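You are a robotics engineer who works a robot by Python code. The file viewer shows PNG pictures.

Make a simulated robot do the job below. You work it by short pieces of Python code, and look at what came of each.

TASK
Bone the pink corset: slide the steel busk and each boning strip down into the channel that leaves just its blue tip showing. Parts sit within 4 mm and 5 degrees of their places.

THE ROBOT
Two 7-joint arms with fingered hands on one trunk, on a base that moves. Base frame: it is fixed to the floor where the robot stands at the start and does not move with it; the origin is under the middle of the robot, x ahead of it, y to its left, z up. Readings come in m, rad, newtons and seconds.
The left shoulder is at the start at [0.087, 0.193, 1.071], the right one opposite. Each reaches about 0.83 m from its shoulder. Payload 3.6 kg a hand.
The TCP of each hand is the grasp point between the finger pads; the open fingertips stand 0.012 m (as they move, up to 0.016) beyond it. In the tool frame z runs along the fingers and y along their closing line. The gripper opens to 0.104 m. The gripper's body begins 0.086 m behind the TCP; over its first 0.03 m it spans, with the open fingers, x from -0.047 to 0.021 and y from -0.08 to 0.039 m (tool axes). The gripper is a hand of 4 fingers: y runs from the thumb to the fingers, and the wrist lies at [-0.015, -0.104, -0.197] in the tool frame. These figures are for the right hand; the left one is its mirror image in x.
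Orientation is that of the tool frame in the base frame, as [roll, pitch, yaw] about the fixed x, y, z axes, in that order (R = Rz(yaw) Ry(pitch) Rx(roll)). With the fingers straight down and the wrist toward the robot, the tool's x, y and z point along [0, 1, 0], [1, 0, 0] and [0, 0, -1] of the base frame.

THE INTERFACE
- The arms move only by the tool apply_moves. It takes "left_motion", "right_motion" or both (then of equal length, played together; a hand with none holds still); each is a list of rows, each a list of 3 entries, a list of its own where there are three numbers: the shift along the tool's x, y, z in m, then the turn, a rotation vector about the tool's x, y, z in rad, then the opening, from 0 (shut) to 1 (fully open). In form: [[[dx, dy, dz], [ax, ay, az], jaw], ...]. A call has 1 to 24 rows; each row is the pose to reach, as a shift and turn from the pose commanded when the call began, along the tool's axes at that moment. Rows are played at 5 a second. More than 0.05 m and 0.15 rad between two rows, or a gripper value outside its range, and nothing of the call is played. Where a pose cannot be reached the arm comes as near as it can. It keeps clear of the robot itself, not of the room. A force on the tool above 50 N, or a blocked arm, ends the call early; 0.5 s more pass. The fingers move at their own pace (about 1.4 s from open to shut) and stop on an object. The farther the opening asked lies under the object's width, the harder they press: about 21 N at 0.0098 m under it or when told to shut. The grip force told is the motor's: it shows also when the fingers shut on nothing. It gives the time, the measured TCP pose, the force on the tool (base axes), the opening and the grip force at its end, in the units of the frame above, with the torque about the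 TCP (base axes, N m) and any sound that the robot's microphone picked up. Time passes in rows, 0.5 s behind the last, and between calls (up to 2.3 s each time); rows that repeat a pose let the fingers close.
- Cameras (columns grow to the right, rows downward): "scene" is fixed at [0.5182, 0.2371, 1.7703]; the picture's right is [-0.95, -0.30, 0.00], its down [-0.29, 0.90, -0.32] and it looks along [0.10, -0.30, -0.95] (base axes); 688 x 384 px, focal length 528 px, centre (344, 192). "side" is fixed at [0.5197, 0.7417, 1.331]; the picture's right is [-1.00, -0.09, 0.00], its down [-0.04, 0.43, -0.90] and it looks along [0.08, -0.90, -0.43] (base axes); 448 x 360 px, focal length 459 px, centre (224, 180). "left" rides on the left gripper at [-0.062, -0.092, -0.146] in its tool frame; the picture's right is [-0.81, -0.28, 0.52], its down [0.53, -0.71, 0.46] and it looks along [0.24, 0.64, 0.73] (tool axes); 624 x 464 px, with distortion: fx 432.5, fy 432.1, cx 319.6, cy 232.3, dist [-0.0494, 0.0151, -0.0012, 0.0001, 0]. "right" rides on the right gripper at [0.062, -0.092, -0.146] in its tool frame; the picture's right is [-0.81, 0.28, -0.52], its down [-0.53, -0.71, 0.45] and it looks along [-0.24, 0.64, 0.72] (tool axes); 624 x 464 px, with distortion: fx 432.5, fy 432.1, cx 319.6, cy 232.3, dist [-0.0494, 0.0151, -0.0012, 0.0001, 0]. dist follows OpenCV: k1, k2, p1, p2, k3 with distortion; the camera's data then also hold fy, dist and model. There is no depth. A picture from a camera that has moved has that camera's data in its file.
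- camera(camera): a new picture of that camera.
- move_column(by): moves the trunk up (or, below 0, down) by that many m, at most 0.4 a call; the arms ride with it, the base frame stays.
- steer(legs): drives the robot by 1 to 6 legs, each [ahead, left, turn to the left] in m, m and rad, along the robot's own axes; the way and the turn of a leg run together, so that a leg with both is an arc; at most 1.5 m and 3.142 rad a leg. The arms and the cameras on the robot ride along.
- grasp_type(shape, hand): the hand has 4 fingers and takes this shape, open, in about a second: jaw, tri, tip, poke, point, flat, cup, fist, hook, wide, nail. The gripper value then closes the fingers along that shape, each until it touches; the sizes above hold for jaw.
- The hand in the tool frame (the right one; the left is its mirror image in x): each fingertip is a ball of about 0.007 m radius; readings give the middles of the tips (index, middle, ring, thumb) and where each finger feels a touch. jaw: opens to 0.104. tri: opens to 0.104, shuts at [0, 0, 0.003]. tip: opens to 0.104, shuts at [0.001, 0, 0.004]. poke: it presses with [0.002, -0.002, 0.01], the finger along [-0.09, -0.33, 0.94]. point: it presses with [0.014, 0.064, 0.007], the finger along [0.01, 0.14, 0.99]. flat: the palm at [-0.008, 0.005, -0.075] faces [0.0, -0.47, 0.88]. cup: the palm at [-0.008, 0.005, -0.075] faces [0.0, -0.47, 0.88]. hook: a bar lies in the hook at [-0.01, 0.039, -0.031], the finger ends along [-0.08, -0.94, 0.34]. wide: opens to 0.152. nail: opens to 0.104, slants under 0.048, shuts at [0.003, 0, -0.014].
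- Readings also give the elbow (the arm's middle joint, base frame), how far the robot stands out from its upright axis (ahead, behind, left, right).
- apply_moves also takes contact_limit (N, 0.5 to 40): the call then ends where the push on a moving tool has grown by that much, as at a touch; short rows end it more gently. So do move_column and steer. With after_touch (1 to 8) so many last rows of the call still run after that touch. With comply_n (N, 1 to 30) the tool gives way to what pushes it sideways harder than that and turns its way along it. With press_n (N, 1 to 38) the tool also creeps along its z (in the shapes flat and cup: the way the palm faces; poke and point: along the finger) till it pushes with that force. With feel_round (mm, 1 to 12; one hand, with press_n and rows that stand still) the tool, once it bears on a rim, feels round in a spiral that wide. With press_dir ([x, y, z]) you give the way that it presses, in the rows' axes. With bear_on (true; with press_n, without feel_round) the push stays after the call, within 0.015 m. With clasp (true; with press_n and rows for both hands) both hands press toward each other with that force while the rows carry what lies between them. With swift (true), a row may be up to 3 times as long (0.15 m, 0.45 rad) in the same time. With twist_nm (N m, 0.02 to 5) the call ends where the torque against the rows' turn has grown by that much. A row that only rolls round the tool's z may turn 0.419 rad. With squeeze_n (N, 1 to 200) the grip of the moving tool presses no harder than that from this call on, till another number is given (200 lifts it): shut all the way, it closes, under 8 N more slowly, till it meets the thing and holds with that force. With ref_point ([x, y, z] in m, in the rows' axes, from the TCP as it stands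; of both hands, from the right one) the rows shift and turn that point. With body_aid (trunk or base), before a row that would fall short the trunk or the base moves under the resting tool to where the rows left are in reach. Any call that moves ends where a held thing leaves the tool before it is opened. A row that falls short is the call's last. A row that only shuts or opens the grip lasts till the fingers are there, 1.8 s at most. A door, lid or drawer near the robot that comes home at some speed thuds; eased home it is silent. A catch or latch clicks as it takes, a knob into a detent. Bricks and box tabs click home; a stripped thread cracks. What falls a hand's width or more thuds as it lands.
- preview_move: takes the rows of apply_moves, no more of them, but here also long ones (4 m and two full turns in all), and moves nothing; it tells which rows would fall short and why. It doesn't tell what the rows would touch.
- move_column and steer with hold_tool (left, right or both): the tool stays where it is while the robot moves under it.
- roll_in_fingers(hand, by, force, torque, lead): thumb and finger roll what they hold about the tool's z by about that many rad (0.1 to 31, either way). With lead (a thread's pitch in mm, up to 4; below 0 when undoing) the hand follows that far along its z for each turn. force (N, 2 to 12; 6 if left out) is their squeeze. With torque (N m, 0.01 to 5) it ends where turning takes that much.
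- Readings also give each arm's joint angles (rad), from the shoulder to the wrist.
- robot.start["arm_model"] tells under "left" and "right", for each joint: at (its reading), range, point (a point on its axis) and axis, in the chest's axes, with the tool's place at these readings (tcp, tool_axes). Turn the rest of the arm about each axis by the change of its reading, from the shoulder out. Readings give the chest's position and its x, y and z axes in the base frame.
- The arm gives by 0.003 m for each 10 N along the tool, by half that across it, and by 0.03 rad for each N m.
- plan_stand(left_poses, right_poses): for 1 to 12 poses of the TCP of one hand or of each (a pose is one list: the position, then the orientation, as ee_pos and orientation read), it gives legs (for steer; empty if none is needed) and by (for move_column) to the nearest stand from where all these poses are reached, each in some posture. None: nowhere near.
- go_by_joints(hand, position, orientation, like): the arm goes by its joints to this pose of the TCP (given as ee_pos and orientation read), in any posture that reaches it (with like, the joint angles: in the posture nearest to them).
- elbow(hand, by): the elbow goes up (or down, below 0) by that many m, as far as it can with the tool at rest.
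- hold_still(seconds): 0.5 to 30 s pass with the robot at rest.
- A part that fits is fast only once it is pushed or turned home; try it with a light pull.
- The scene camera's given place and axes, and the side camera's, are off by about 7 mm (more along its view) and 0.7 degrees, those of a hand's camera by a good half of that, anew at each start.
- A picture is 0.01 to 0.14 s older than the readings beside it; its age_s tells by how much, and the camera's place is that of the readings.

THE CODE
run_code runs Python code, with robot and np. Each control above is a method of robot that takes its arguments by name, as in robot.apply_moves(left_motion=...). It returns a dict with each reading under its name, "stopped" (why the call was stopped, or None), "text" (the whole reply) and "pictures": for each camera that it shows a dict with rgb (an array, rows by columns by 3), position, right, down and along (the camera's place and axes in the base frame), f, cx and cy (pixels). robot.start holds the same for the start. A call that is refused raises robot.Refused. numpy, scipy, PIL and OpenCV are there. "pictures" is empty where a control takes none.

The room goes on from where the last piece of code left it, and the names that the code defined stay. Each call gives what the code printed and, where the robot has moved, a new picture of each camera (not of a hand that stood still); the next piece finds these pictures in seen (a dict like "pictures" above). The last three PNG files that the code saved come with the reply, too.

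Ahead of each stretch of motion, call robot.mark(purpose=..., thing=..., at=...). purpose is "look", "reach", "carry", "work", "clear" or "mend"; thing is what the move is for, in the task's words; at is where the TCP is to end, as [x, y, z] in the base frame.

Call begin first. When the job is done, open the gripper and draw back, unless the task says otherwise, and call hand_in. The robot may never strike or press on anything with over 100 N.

Request:
begin()

```text
The code runs in /workdir/runs/start0.
time: 0.0
left_ee_pos: [0.4608, 0.1854, 1.107]
left_orientation: [-3.141, -0.001, 1.573]
left_wrist_force: [-0.7, -0.2, 0.4]
left_moment: [-0.01, 0.02, -0.01]
left_width: 0.1037
left_grip_force: 0.0
left_shape: jaw
left_fingertips: [[-0.0062, 0.0585, 0.0034], [0.0113, 0.0594, 0.0037], [0.0281, 0.06, 0.0003], [0.0002, -0.059, 0.0019]]
left_joint angles: [2.29, 0.859, -0.831, 2.075, 1.417, -2.011, 1.058]
left_elbow: [0.303, 0.4174, 1.1168]
right_ee_pos: [0.4671, -0.1639, 1.1355]
right_orientation: [3.14, -0.001, 1.571]
right_wrist_force: [0.1, -0.2, -0.4]
right_moment: [-0.01, -0.03, 0.03]
right_width: 0.1038
right_grip_force: 0.1
right_shape: jaw
right_fingertips: [[0.0054, 0.0585, 0.0029], [-0.0112, 0.0588, 0.0038], [-0.0282, 0.0588, 0.0007], [-0.0003, -0.0592, 0.0024]]
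right_joint angles: [2.417, 0.777, -0.916, 1.97, -1.703, 2.011, -2.072]
right_elbow: [0.315, -0.3936, 1.1462]
trunk travel left (down, up): [-0.3, 0.236]
robot x, y, heading: [0.0028, 0.0012, 0.004]
stands out: [0.543, 0.284, 0.491, 0.471]
chest position: [0.0705, -0.0, 1.0826]
chest axes: [[0.8266, 0.0, -0.5628], [0.0, 1.0, 0.0], [0.5628, 0.0, 0.8266]]
at 0 s; pictures: scene, right, left, side
```

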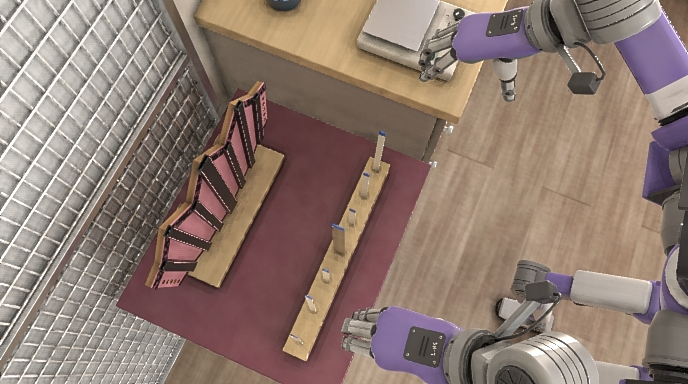

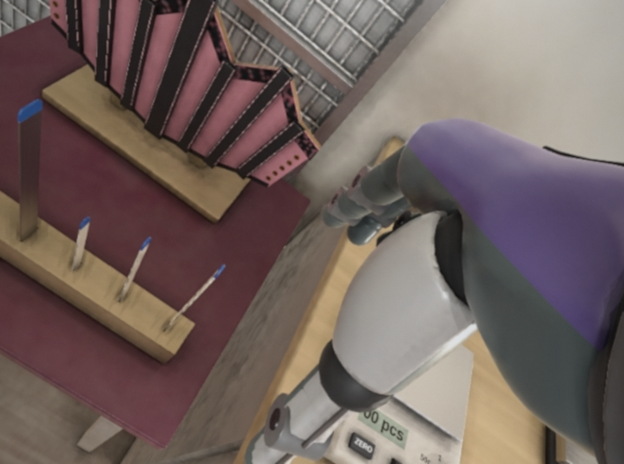

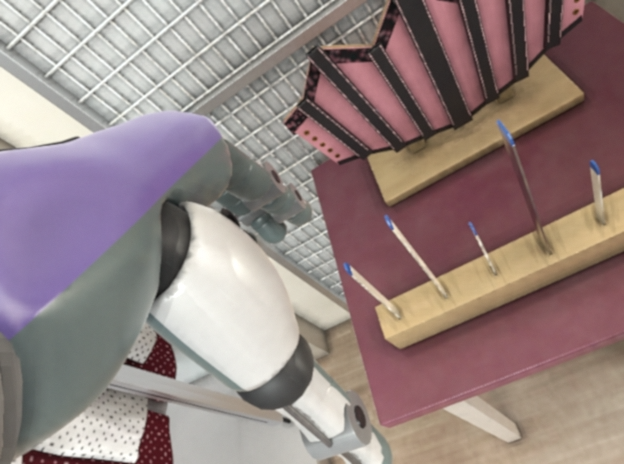

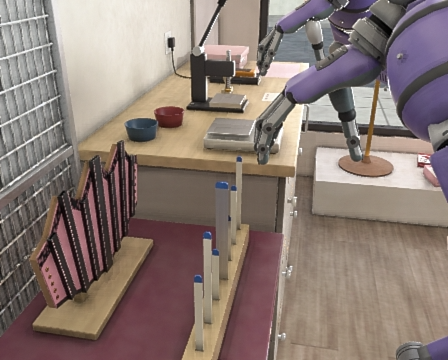

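```python
import numpy as np, cv2, json
from PIL import Image
print(robot.start.keys())
P0=robot.start['pictures']
for k,p in P0.items():
    print(k,{a:(b if a!='rgb' else b.shape) for a,b in p.items()})
print(robot.start['arm_model'])
def crop(img,x0,y0,x1,y1,s,name,grid=None):
    c=img[y0:y1,x0:x1]
    c=cv2.resize(c,None,fx=s,fy=s,interpolation=cv2.INTER_CUBIC)
    c=np.ascontiguousarray(c)
    if grid:
        for x in range((x0//grid+1)*grid,x1,grid):
            X=int((x-x0+0.5)*s); cv2.line(c,(X,0),(X,8),(255,255,0),1); cv2.putText(c,str(x),(X-10,20),cv2.FONT_HERSHEY_SIMPLEX,0.35,(255,255,0),1)
        for y in range((y0//grid+1)*grid,y1,grid):
            Y=int((y-y0+0.5)*s); cv2.line(c,(0,Y),(8,Y),(255,255,0),1); cv2.putText(c,str(y),(10,Y+4),cv2.FONT_HERSHEY_SIMPLEX,0.35,(255,255,0),1)
    Image.fromarray(c).save(name)
crop(P0['scene']['rgb'],110,60,450,384,3.5,'a.png',20)
crop(P0['side']['rgb'],10,120,300,360,4.5,'b.png',20)
```

```text
dict_keys(['stopped', 'text', 'time', 'left_ee_pos', 'left_orientation', 'left_wrist_force', 'left_moment', 'left_width', 'left_grip_force', 'left_shape', 'left_fingertips', 'left_joint angles', 'left_elbow', 'right_ee_pos', 'right_orientation', 'right_wrist_force', 'right_moment', 'right_width', 'right_grip_force', 'right_shape', 'right_fingertips', 'right_joint angles', 'right_elbow', 'trunk travel left (down, up)', 'robot x, y, heading', 'stands out', 'chest position', 'chest axes', 'pictures', 'arm_model'])
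scene {'position': array([0.5182, 0.2371, 1.7703]), 'right': array([-0.9533, -0.3022,  0.    ]), 'down': array([-0.2867,  0.9044, -0.3162]), 'along': array([ 0.0955, -0.3014, -0.9487]), 'f': 527.5, 'cx': 344.0, 'cy': 192.0, 'age_s': 0.035, 'rgb': (384, 688, 3)}
right {'position': array([ 0.3764, -0.1016,  1.2818]), 'right': array([ 0.2759, -0.8103,  0.5171]), 'down': array([-0.7123, -0.5336, -0.456 ]), 'along': array([ 0.6453, -0.2425, -0.7244]), 'f': 432.5, 'cx': 319.6, 'cy': 232.3, 'fy': 432.1, 'dist': array([-0.0494,  0.0151, -0.0012,  0.0001,  0.    ]), 'model': 'radial', 'age_s': 0.041, 'rgb': (464, 624, 3)}
left {'position': array([0.3677, 0.1249, 1.2525]), 'right': array([-0.274 , -0.8106, -0.5176]), 'down': array([-0.7141,  0.532 , -0.4551]), 'along': array([ 0.6442,  0.2449, -0.7246]), 'f': 432.5, 'cx': 319.6, 'cy': 232.3, 'fy': 432.1, 'dist': array([-0.0494,  0.0151, -0.0012,  0.0001,  0.    ]), 'model': 'radial', 'age_s': 0.018, 'rgb': (464, 624, 3)}
side {'position': array([0.5197, 0.7417, 1.331 ]), 'right': array([-0.9956, -0.0933,  0.    ]), 'down': array([-0.0401,  0.4279, -0.9029]), 'along': array([ 0.0843, -0.899 , -0.4298]), 'f': 459.3, 'cx': 224.0, 'cy': 180.0, 'age_s': 0.038, 'rgb': (360, 448, 3)}
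{'left': {'at': [2.28987, 0.85818, -0.83008, 2.07502, 1.41651, -2.0101, 1.05732], 'range': [[-1.15192, 2.96706], [-0.40143, 2.56563], [-2.56563, 2.56563], [0.03491, 2.51327], [-2.86234, 2.86234], [-2.00713, 2.00713], [-3.00197, 3.00197]], 'point': [[0.02, 0.1246, 0.0], [0.02, 0.1926, 0.0], [0.066, 0.2634, 0.0403], [0.1728, 0.4146, 0.1599], [0.1611, 0.3545, 0.2347], [0.1104, 0.2002, 0.3441], [0.1624, 0.2002, 0.3264]], 'axis': [[0.0, -1.0, 0.0], [-0.6587, 0.0, 0.7524], [-0.4919, -0.7566, -0.4307], [0.8703, -0.4413, -0.2188], [0.2591, 0.788, -0.5585], [-0.2802, -0.4921, -0.8242], [-0.9467, -0.0002, 0.322]], 'slides': [False, False, False, False, False, False, False], 'tcp': [0.3076, 0.1852, 0.2397], 'tool_axes': [[-0.0005, 1.0, -0.0009], [0.8269, 0.0009, 0.5623], [0.5623, -0.0004, -0.8269]]}, 'right': {'at': [2.41746, 0.77737, -0.91717, 1.97065, -1.70431, 2.00992, -2.07153], 'range': [[-1.15192, 2.96706], [-0.40143, 2.56563], [-2.56563, 2.56563], [0.03491, 2.51327], [-2.86234, 2.86234], [-2.00713, 2.00713], [-3.00197, 3.00197]], 'point': [[0.02, -0.1246, 0.0], [0.02, -0.1926, 0.0], [0.0642, -0.2583, 0.05], [0.1648, -0.3949, 0.1905], [0.1522, -0.3342, 0.2646], [0.1006, -0.1786, 0.3718], [0.1527, -0.1786, 0.3542]], 'axis': [[0.0, -1.0, 0.0], [0.749, 0.0, -0.6625], [0.4723, -0.7014, 0.5339], [-0.8772, -0.4335, 0.2065], [-0.2636, 0.7942, 0.5475], [-0.281, 0.4797, -0.8312], [0.9473, -0.0001, -0.3203]], 'slides': [False, False, False, False, False, False, False], 'tcp': [0.2981, -0.1637, 0.2678], 'tool_axes': [[0.0, 1.0, -0.0003], [0.8259, 0.0002, 0.5638], [0.5638, -0.0003, -0.8259]]}}
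at 0 s; pictures: a.png, b.png
```

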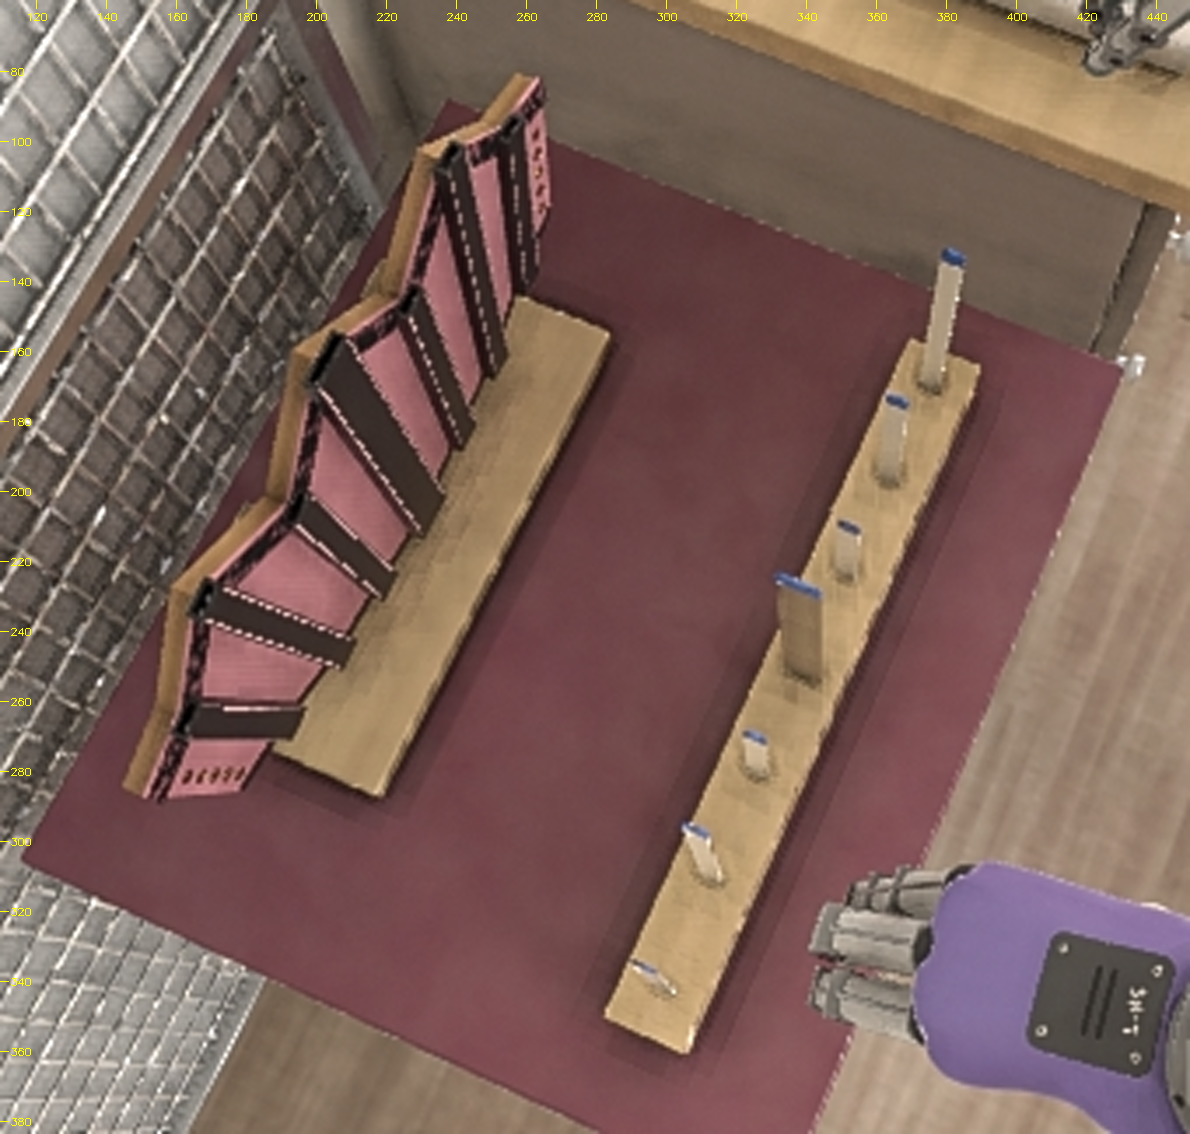

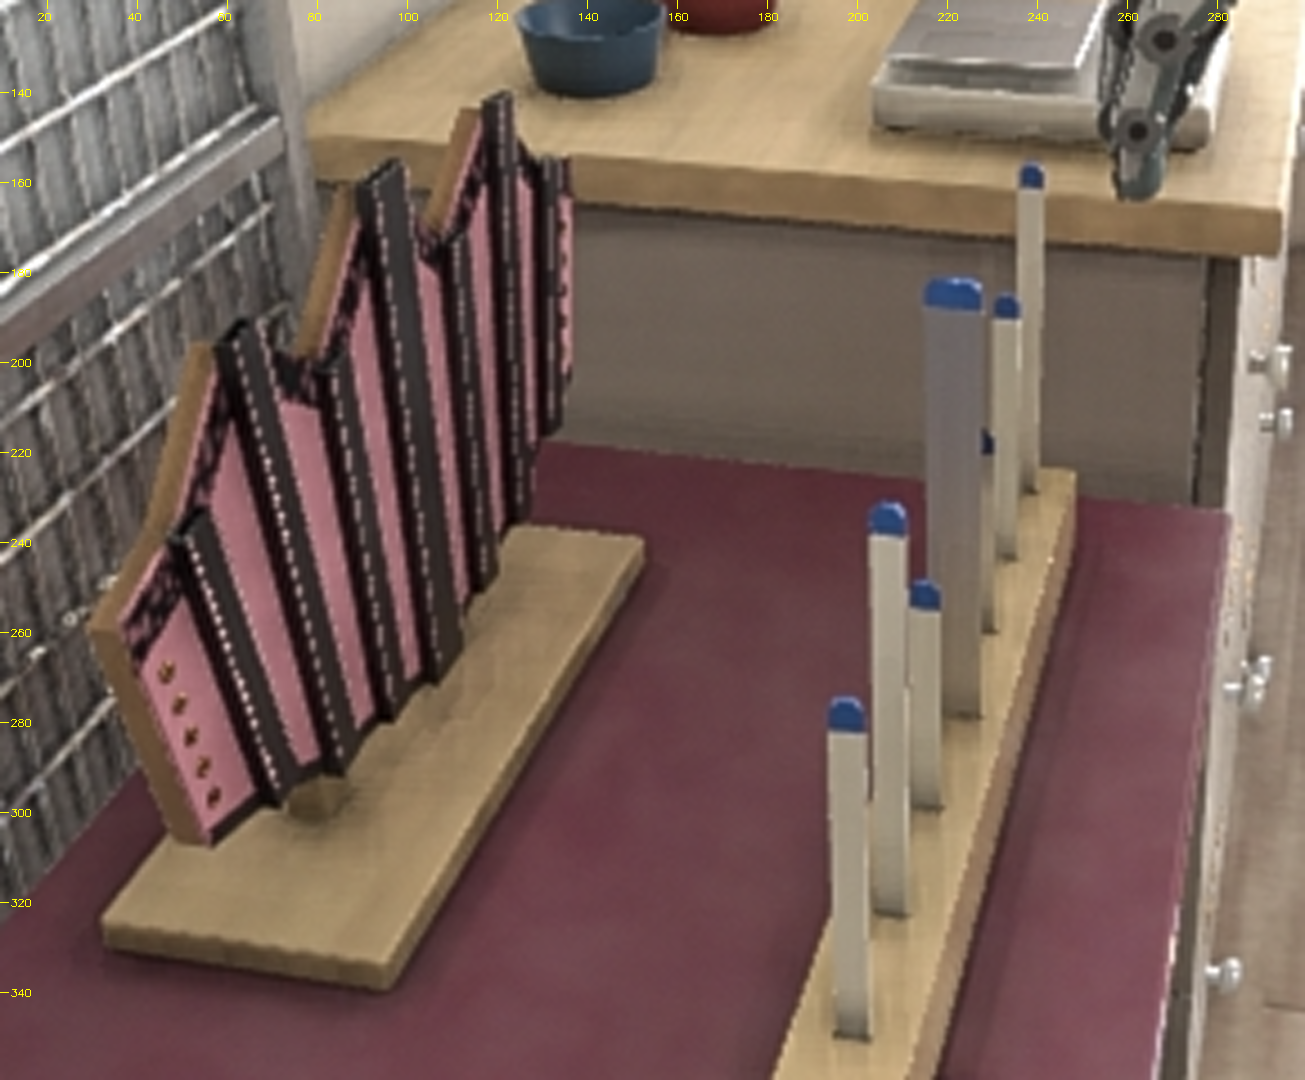

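```python
crop(P0['right']['rgb'],0,0,340,380,3.4,'a.png',20)
crop(P0['left']['rgb'],270,0,624,360,3.4,'b.png',20)
for k in P0: Image.fromarray(P0[k]['rgb']).save('start_%s.jpg'%k,quality=98)
```

```text
at 0 s; pictures: a.png, b.png
```

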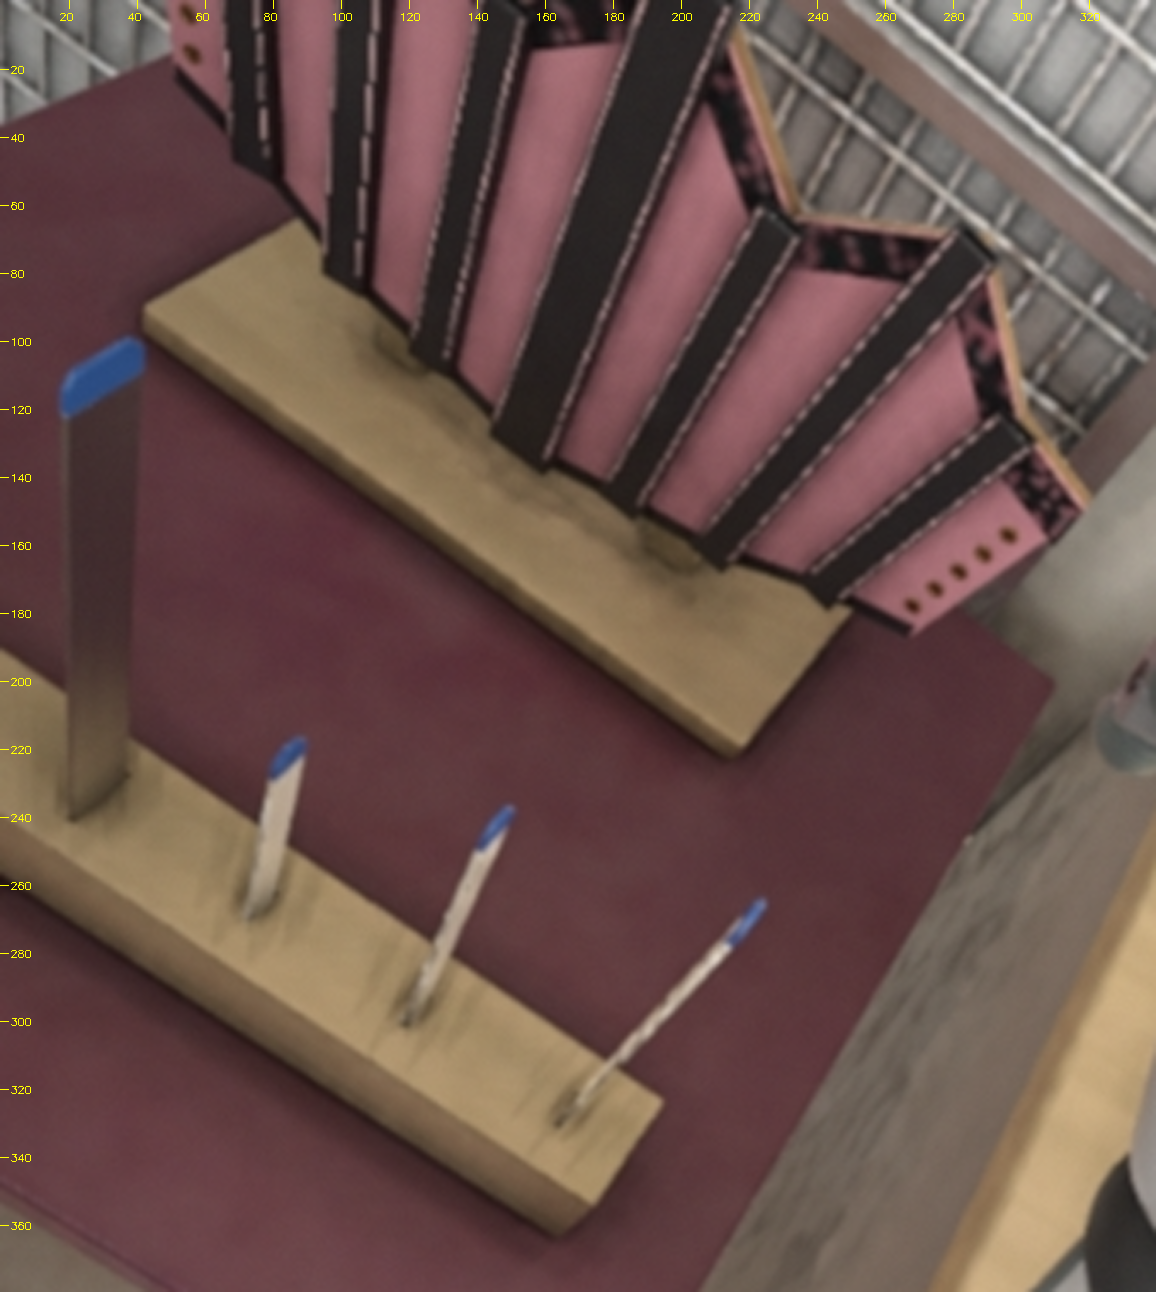

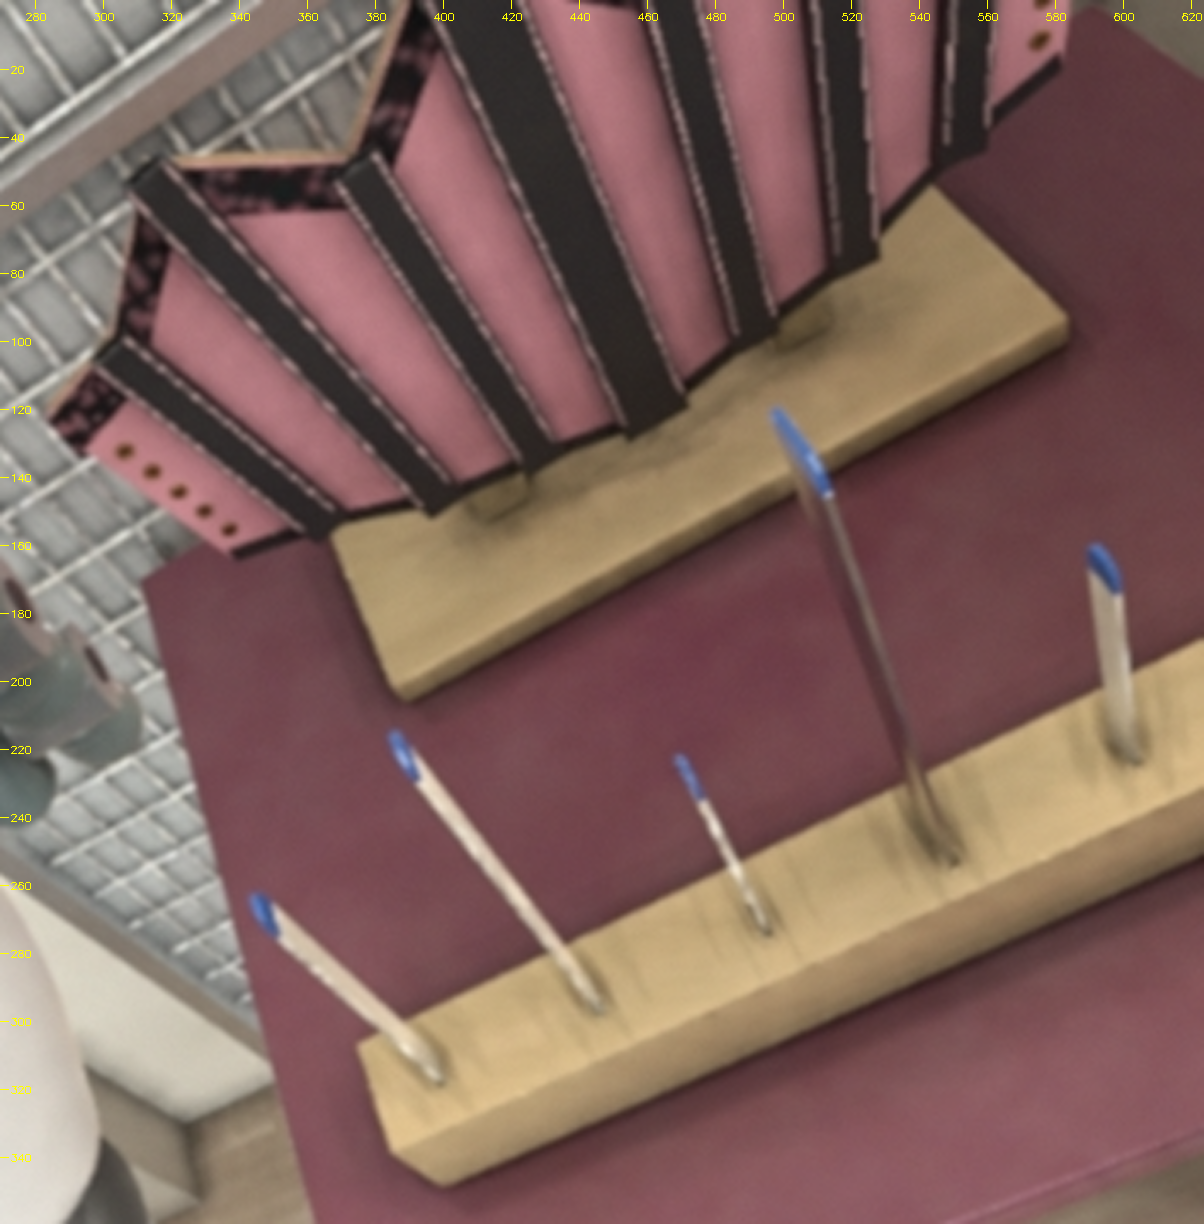

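```python
from scipy.spatial.transform import Rotation as Rot
from scipy.optimize import least_squares
np.set_printoptions(precision=4,suppress=True,linewidth=160)
def camR(p): 
    M=np.array([p['right'],p['down'],p['along']],float).T
    u,s,vt=np.linalg.svd(M); return u@vt
def proj(p,X,d=None):
    X=np.atleast_2d(np.array(X,float)); R=camR(p); c=np.array(p['position'],float)
    if d is not None:
        c=c+R@d[:3]; R=R@Rot.from_rotvec(d[3:]).as_matrix()
    Y=(X-c)@R; x=Y[:,0]/Y[:,2]; y=Y[:,1]/Y[:,2]
    if 'dist' in p:
        k1,k2,p1,p2,k3=p['dist']; r2=x*x+y*y; f=1+k1*r2+k2*r2*r2+k3*r2**3
        x,y=x*f+2*p1*x*y+p2*(r2+2*x*x), y*f+p1*(r2+2*y*y)+2*p2*x*y
    return np.stack([p['f']*x+p['cx'],p.get('fy',p['f'])*y+p['cy']],1)
def ray(p,uv,d=None):
    R=camR(p); c=np.array(p['position'],float)
    if d is not None:
        c=c+R@d[:3]; R=R@Rot.from_rotvec(d[3:]).as_matrix()
    K=np.array([[p['f'],0,p['cx']],[0,p.get('fy',p['f']),p['cy']],[0,0,1]])
    n=cv2.undistortPoints(np.array([[uv]],float),K,np.array(p.get('dist',np.zeros(5)),float))[0,0]
    v=R@np.array([n[0],n[1],1]); return c,v/np.linalg.norm(v)
def zoom(img,cx,cy,w,h,s,gam=1.0,step=5,pts=None):
    x0=int(round(cx-w/2)); y0=int(round(cy-h/2))
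    M=np.array([[1/s,0,x0+0.5/s-0.5],[0,1/s,y0+0.5/s-0.5]])
    c=cv2.warpAffine(img,M,(int(w*s),int(h*s)),flags=cv2.INTER_CUBIC|cv2.WARP_INVERSE_MAP)
    c=np.ascontiguousarray((255*(c/255.)**gam).astype(np.uint8))
    for x in range((x0//step+1)*step,x0+w,step):
        X=int((x-x0+0.5)*s); cv2.line(c,(X,0),(X,6),(255,255,0),1)
        if x%(2*step)==0: cv2.putText(c,str(x),(X-10,17),cv2.FONT_HERSHEY_SIMPLEX,0.35,(255,255,0),1)
    for y in range((y0//step+1)*step,y0+h,step):
        Y=int((y-y0+0.5)*s); cv2.line(c,(0,Y),(6,Y),(255,255,0),1)
        if y%(2*step)==0: cv2.putText(c,str(y),(8,Y+4),cv2.FONT_HERSHEY_SIMPLEX,0.35,(255,255,0),1)
    if pts is not None:
        for q in pts:
            cv2.drawMarker(c,(int((q[0]-x0+0.5)*s),int((q[1]-y0+0.5)*s)),(0,255,0),cv2.MARKER_CROSS,7,1)
    return c
def save(im,name): Image.fromarray(im).save(name)
def blue(img,minA=4):
    f=img.astype(float); b=f[...,2]-np.maximum(f[...,0],f[...,1]*0.9)
    m=(b>22).astype(np.uint8)
    n,l,st,ce=cv2.connectedComponentsWithStats(m)
    out=[]
    for i in range(1,n):
        if minA<=st[i,4]<3000:
            w=(l==i)*b; ys,xs=np.nonzero(l==i); ww=b[ys,xs]
            if np.mean(f[ys,xs,1]-f[ys,xs,0])>3:
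                out.append((np.sum(xs*ww)/ww.sum(),np.sum(ys*ww)/ww.sum(),st[i,4]))
    return out
for k in P0: print(k,np.round(blue(P0[k]['rgb']),1).tolist())
save(zoom(P0['scene']['rgb'],220,140,140,130,9,0.6),'a.png')
save(zoom(P0['scene']['rgb'],200,235,130,130,9,0.6),'b.png')
save(zoom(P0['side']['rgb'],90,220,130,180,7,0.6),'c.png')
```

```text
scene [[382.0, 132.8, 15.0], [366.3, 174.2, 4.0], [337.0, 226.4, 25.0]]
right [[29.4, 109.8, 327.0], [84.2, 221.9, 58.0], [145.6, 242.4, 50.0], [219.6, 270.5, 49.0]]
left [[505.9, 132.7, 125.0], [594.5, 165.9, 76.0], [388.2, 221.3, 59.0], [347.1, 268.0, 60.0]]
side [[130.5, 123.7, 35.0], [238.8, 158.5, 13.0], [221.6, 184.7, 85.0], [233.1, 187.6, 18.0], [206.9, 234.8, 47.0], [215.2, 251.6, 29.0], [197.7, 278.2, 49.0]]
at 0 s; pictures: a.png, b.png, c.png
```

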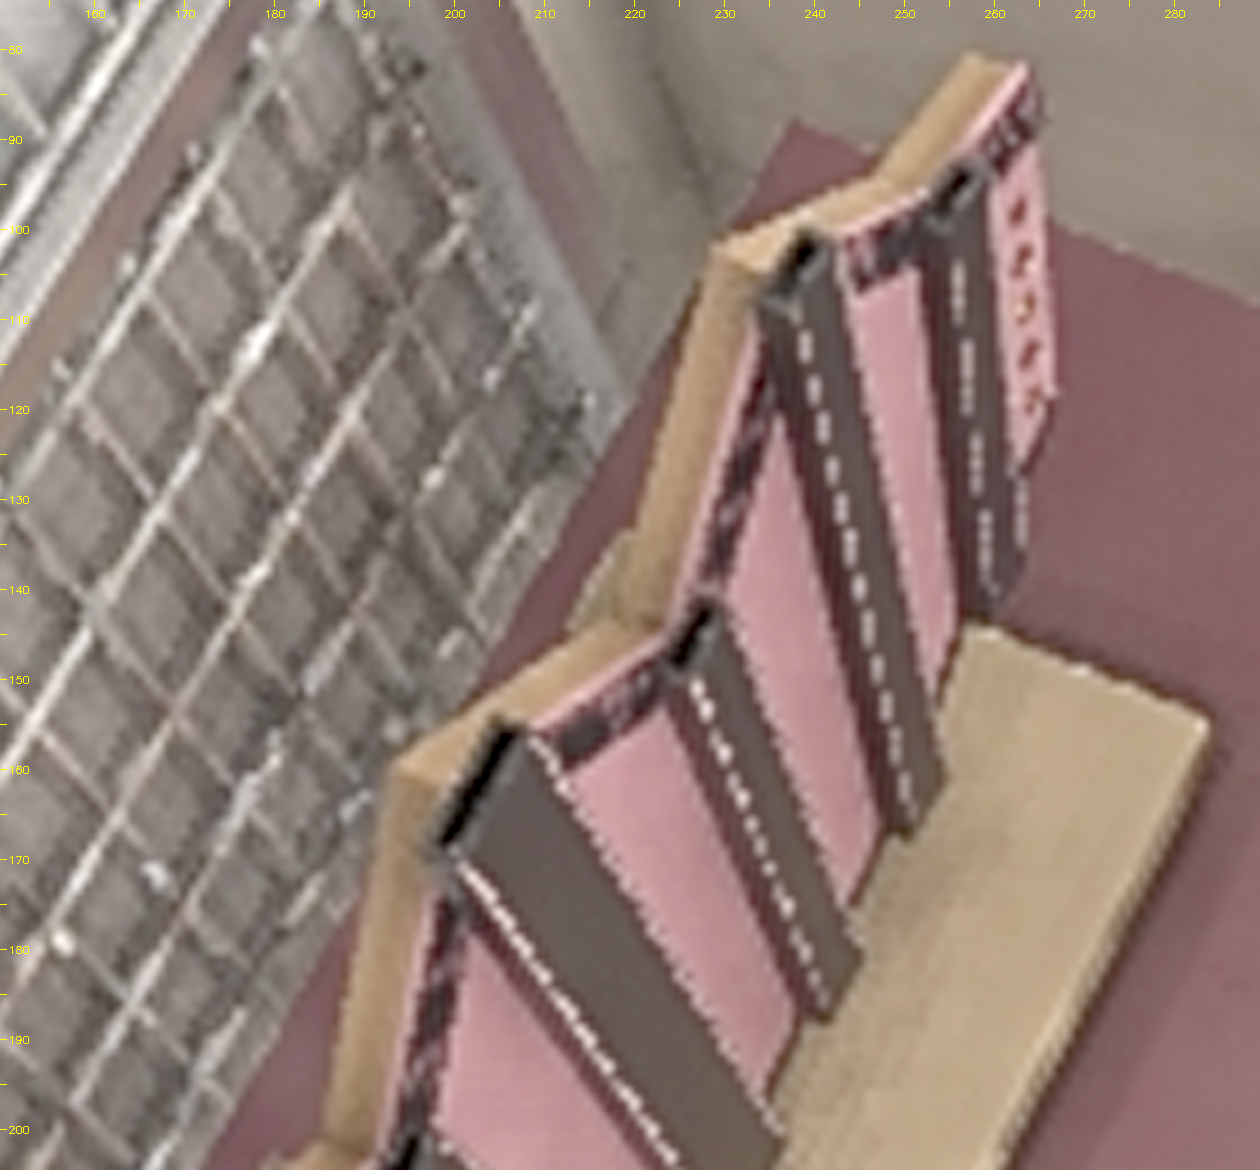

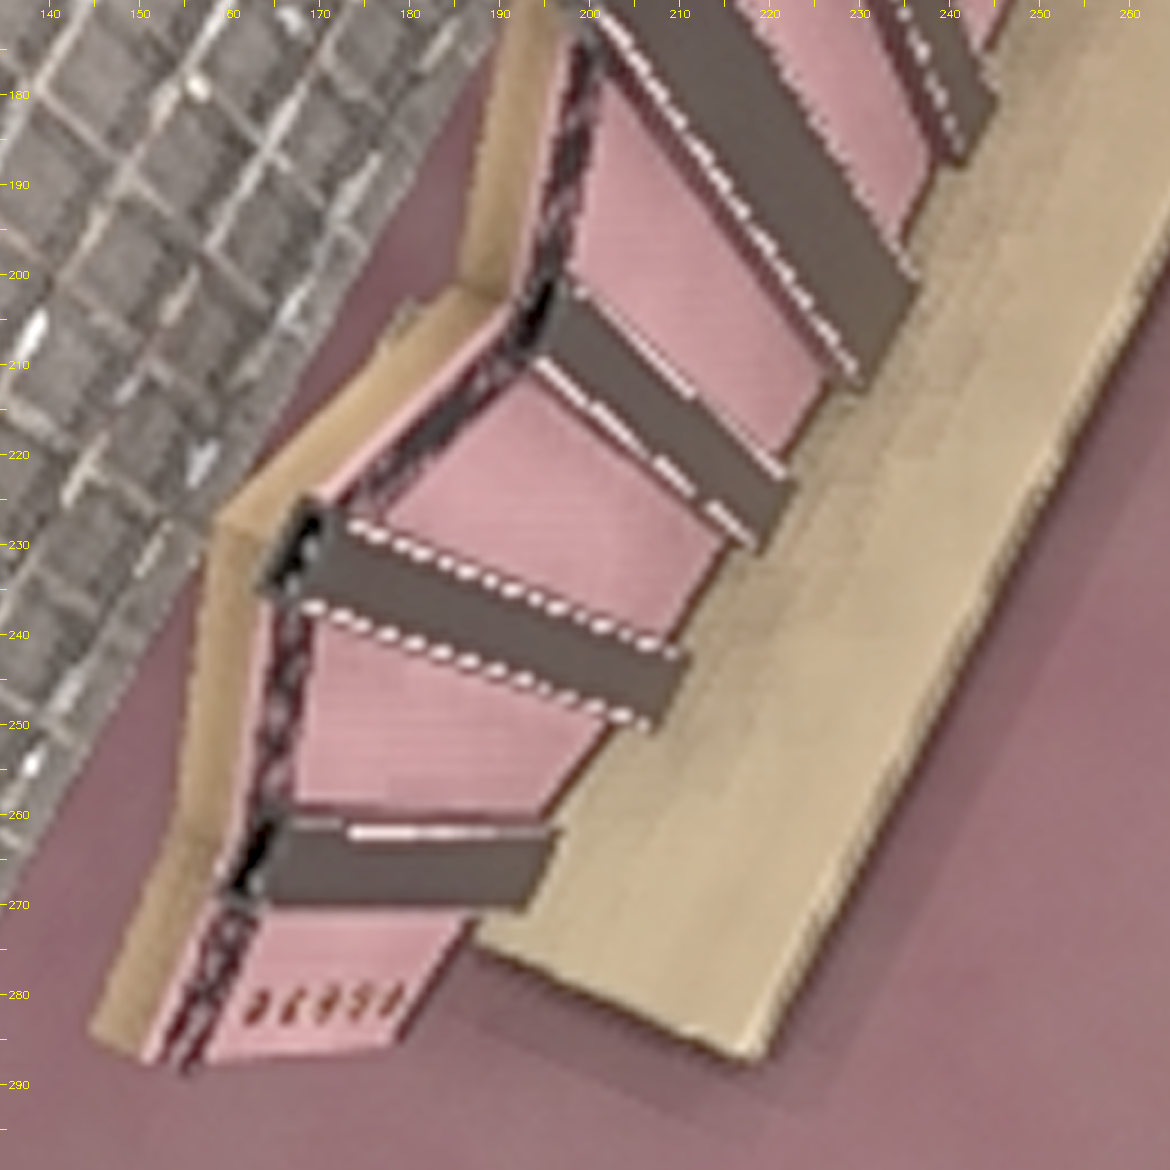

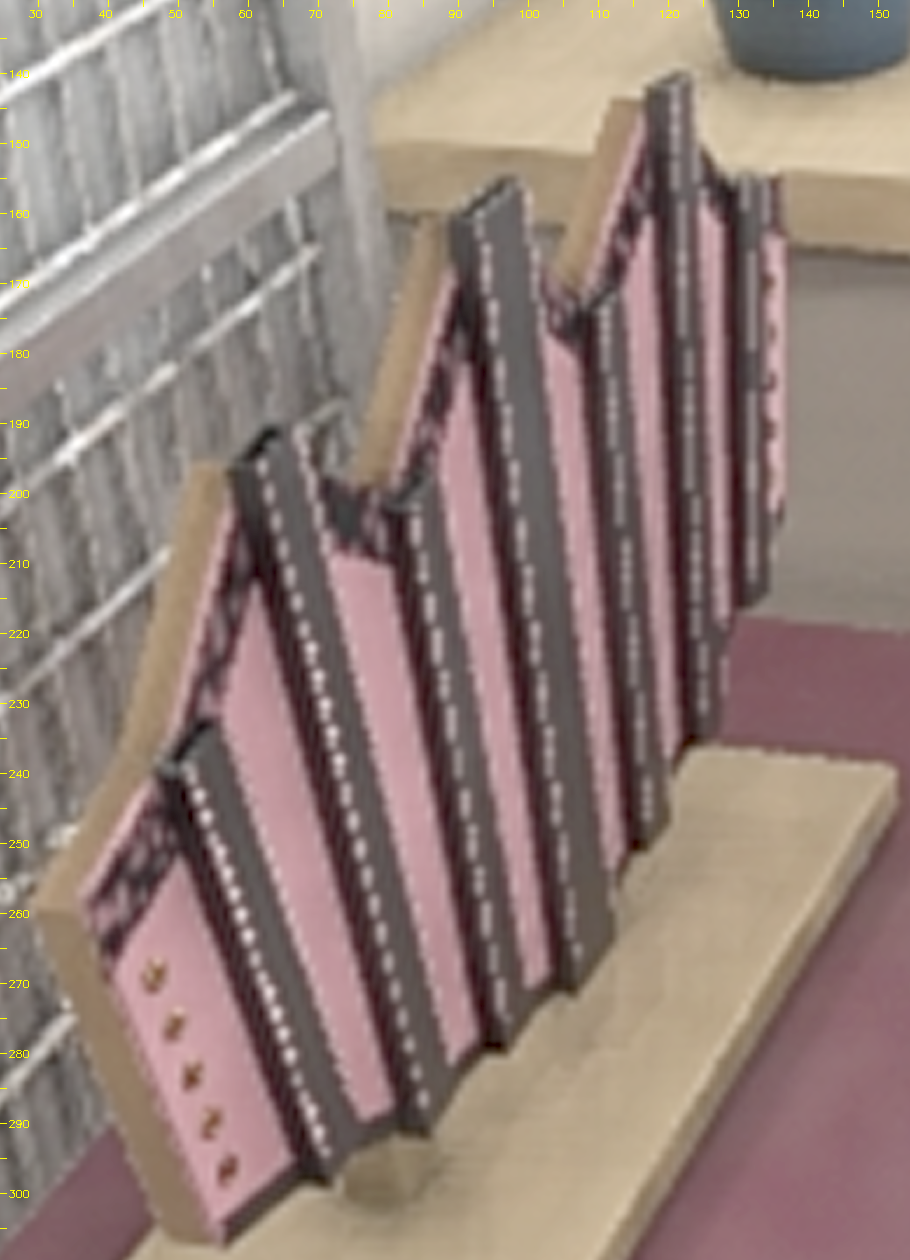

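```python
save(zoom(P0['right']['rgb'],230,120,200,190,6,0.55),'a.png')
save(zoom(P0['left']['rgb'],380,110,200,190,6,0.55),'b.png')
save(zoom(P0['scene']['rgb'],335,240,130,250,5,0.8),'c.png')
```

```text
at 0 s; pictures: a.png, b.png, c.png
```

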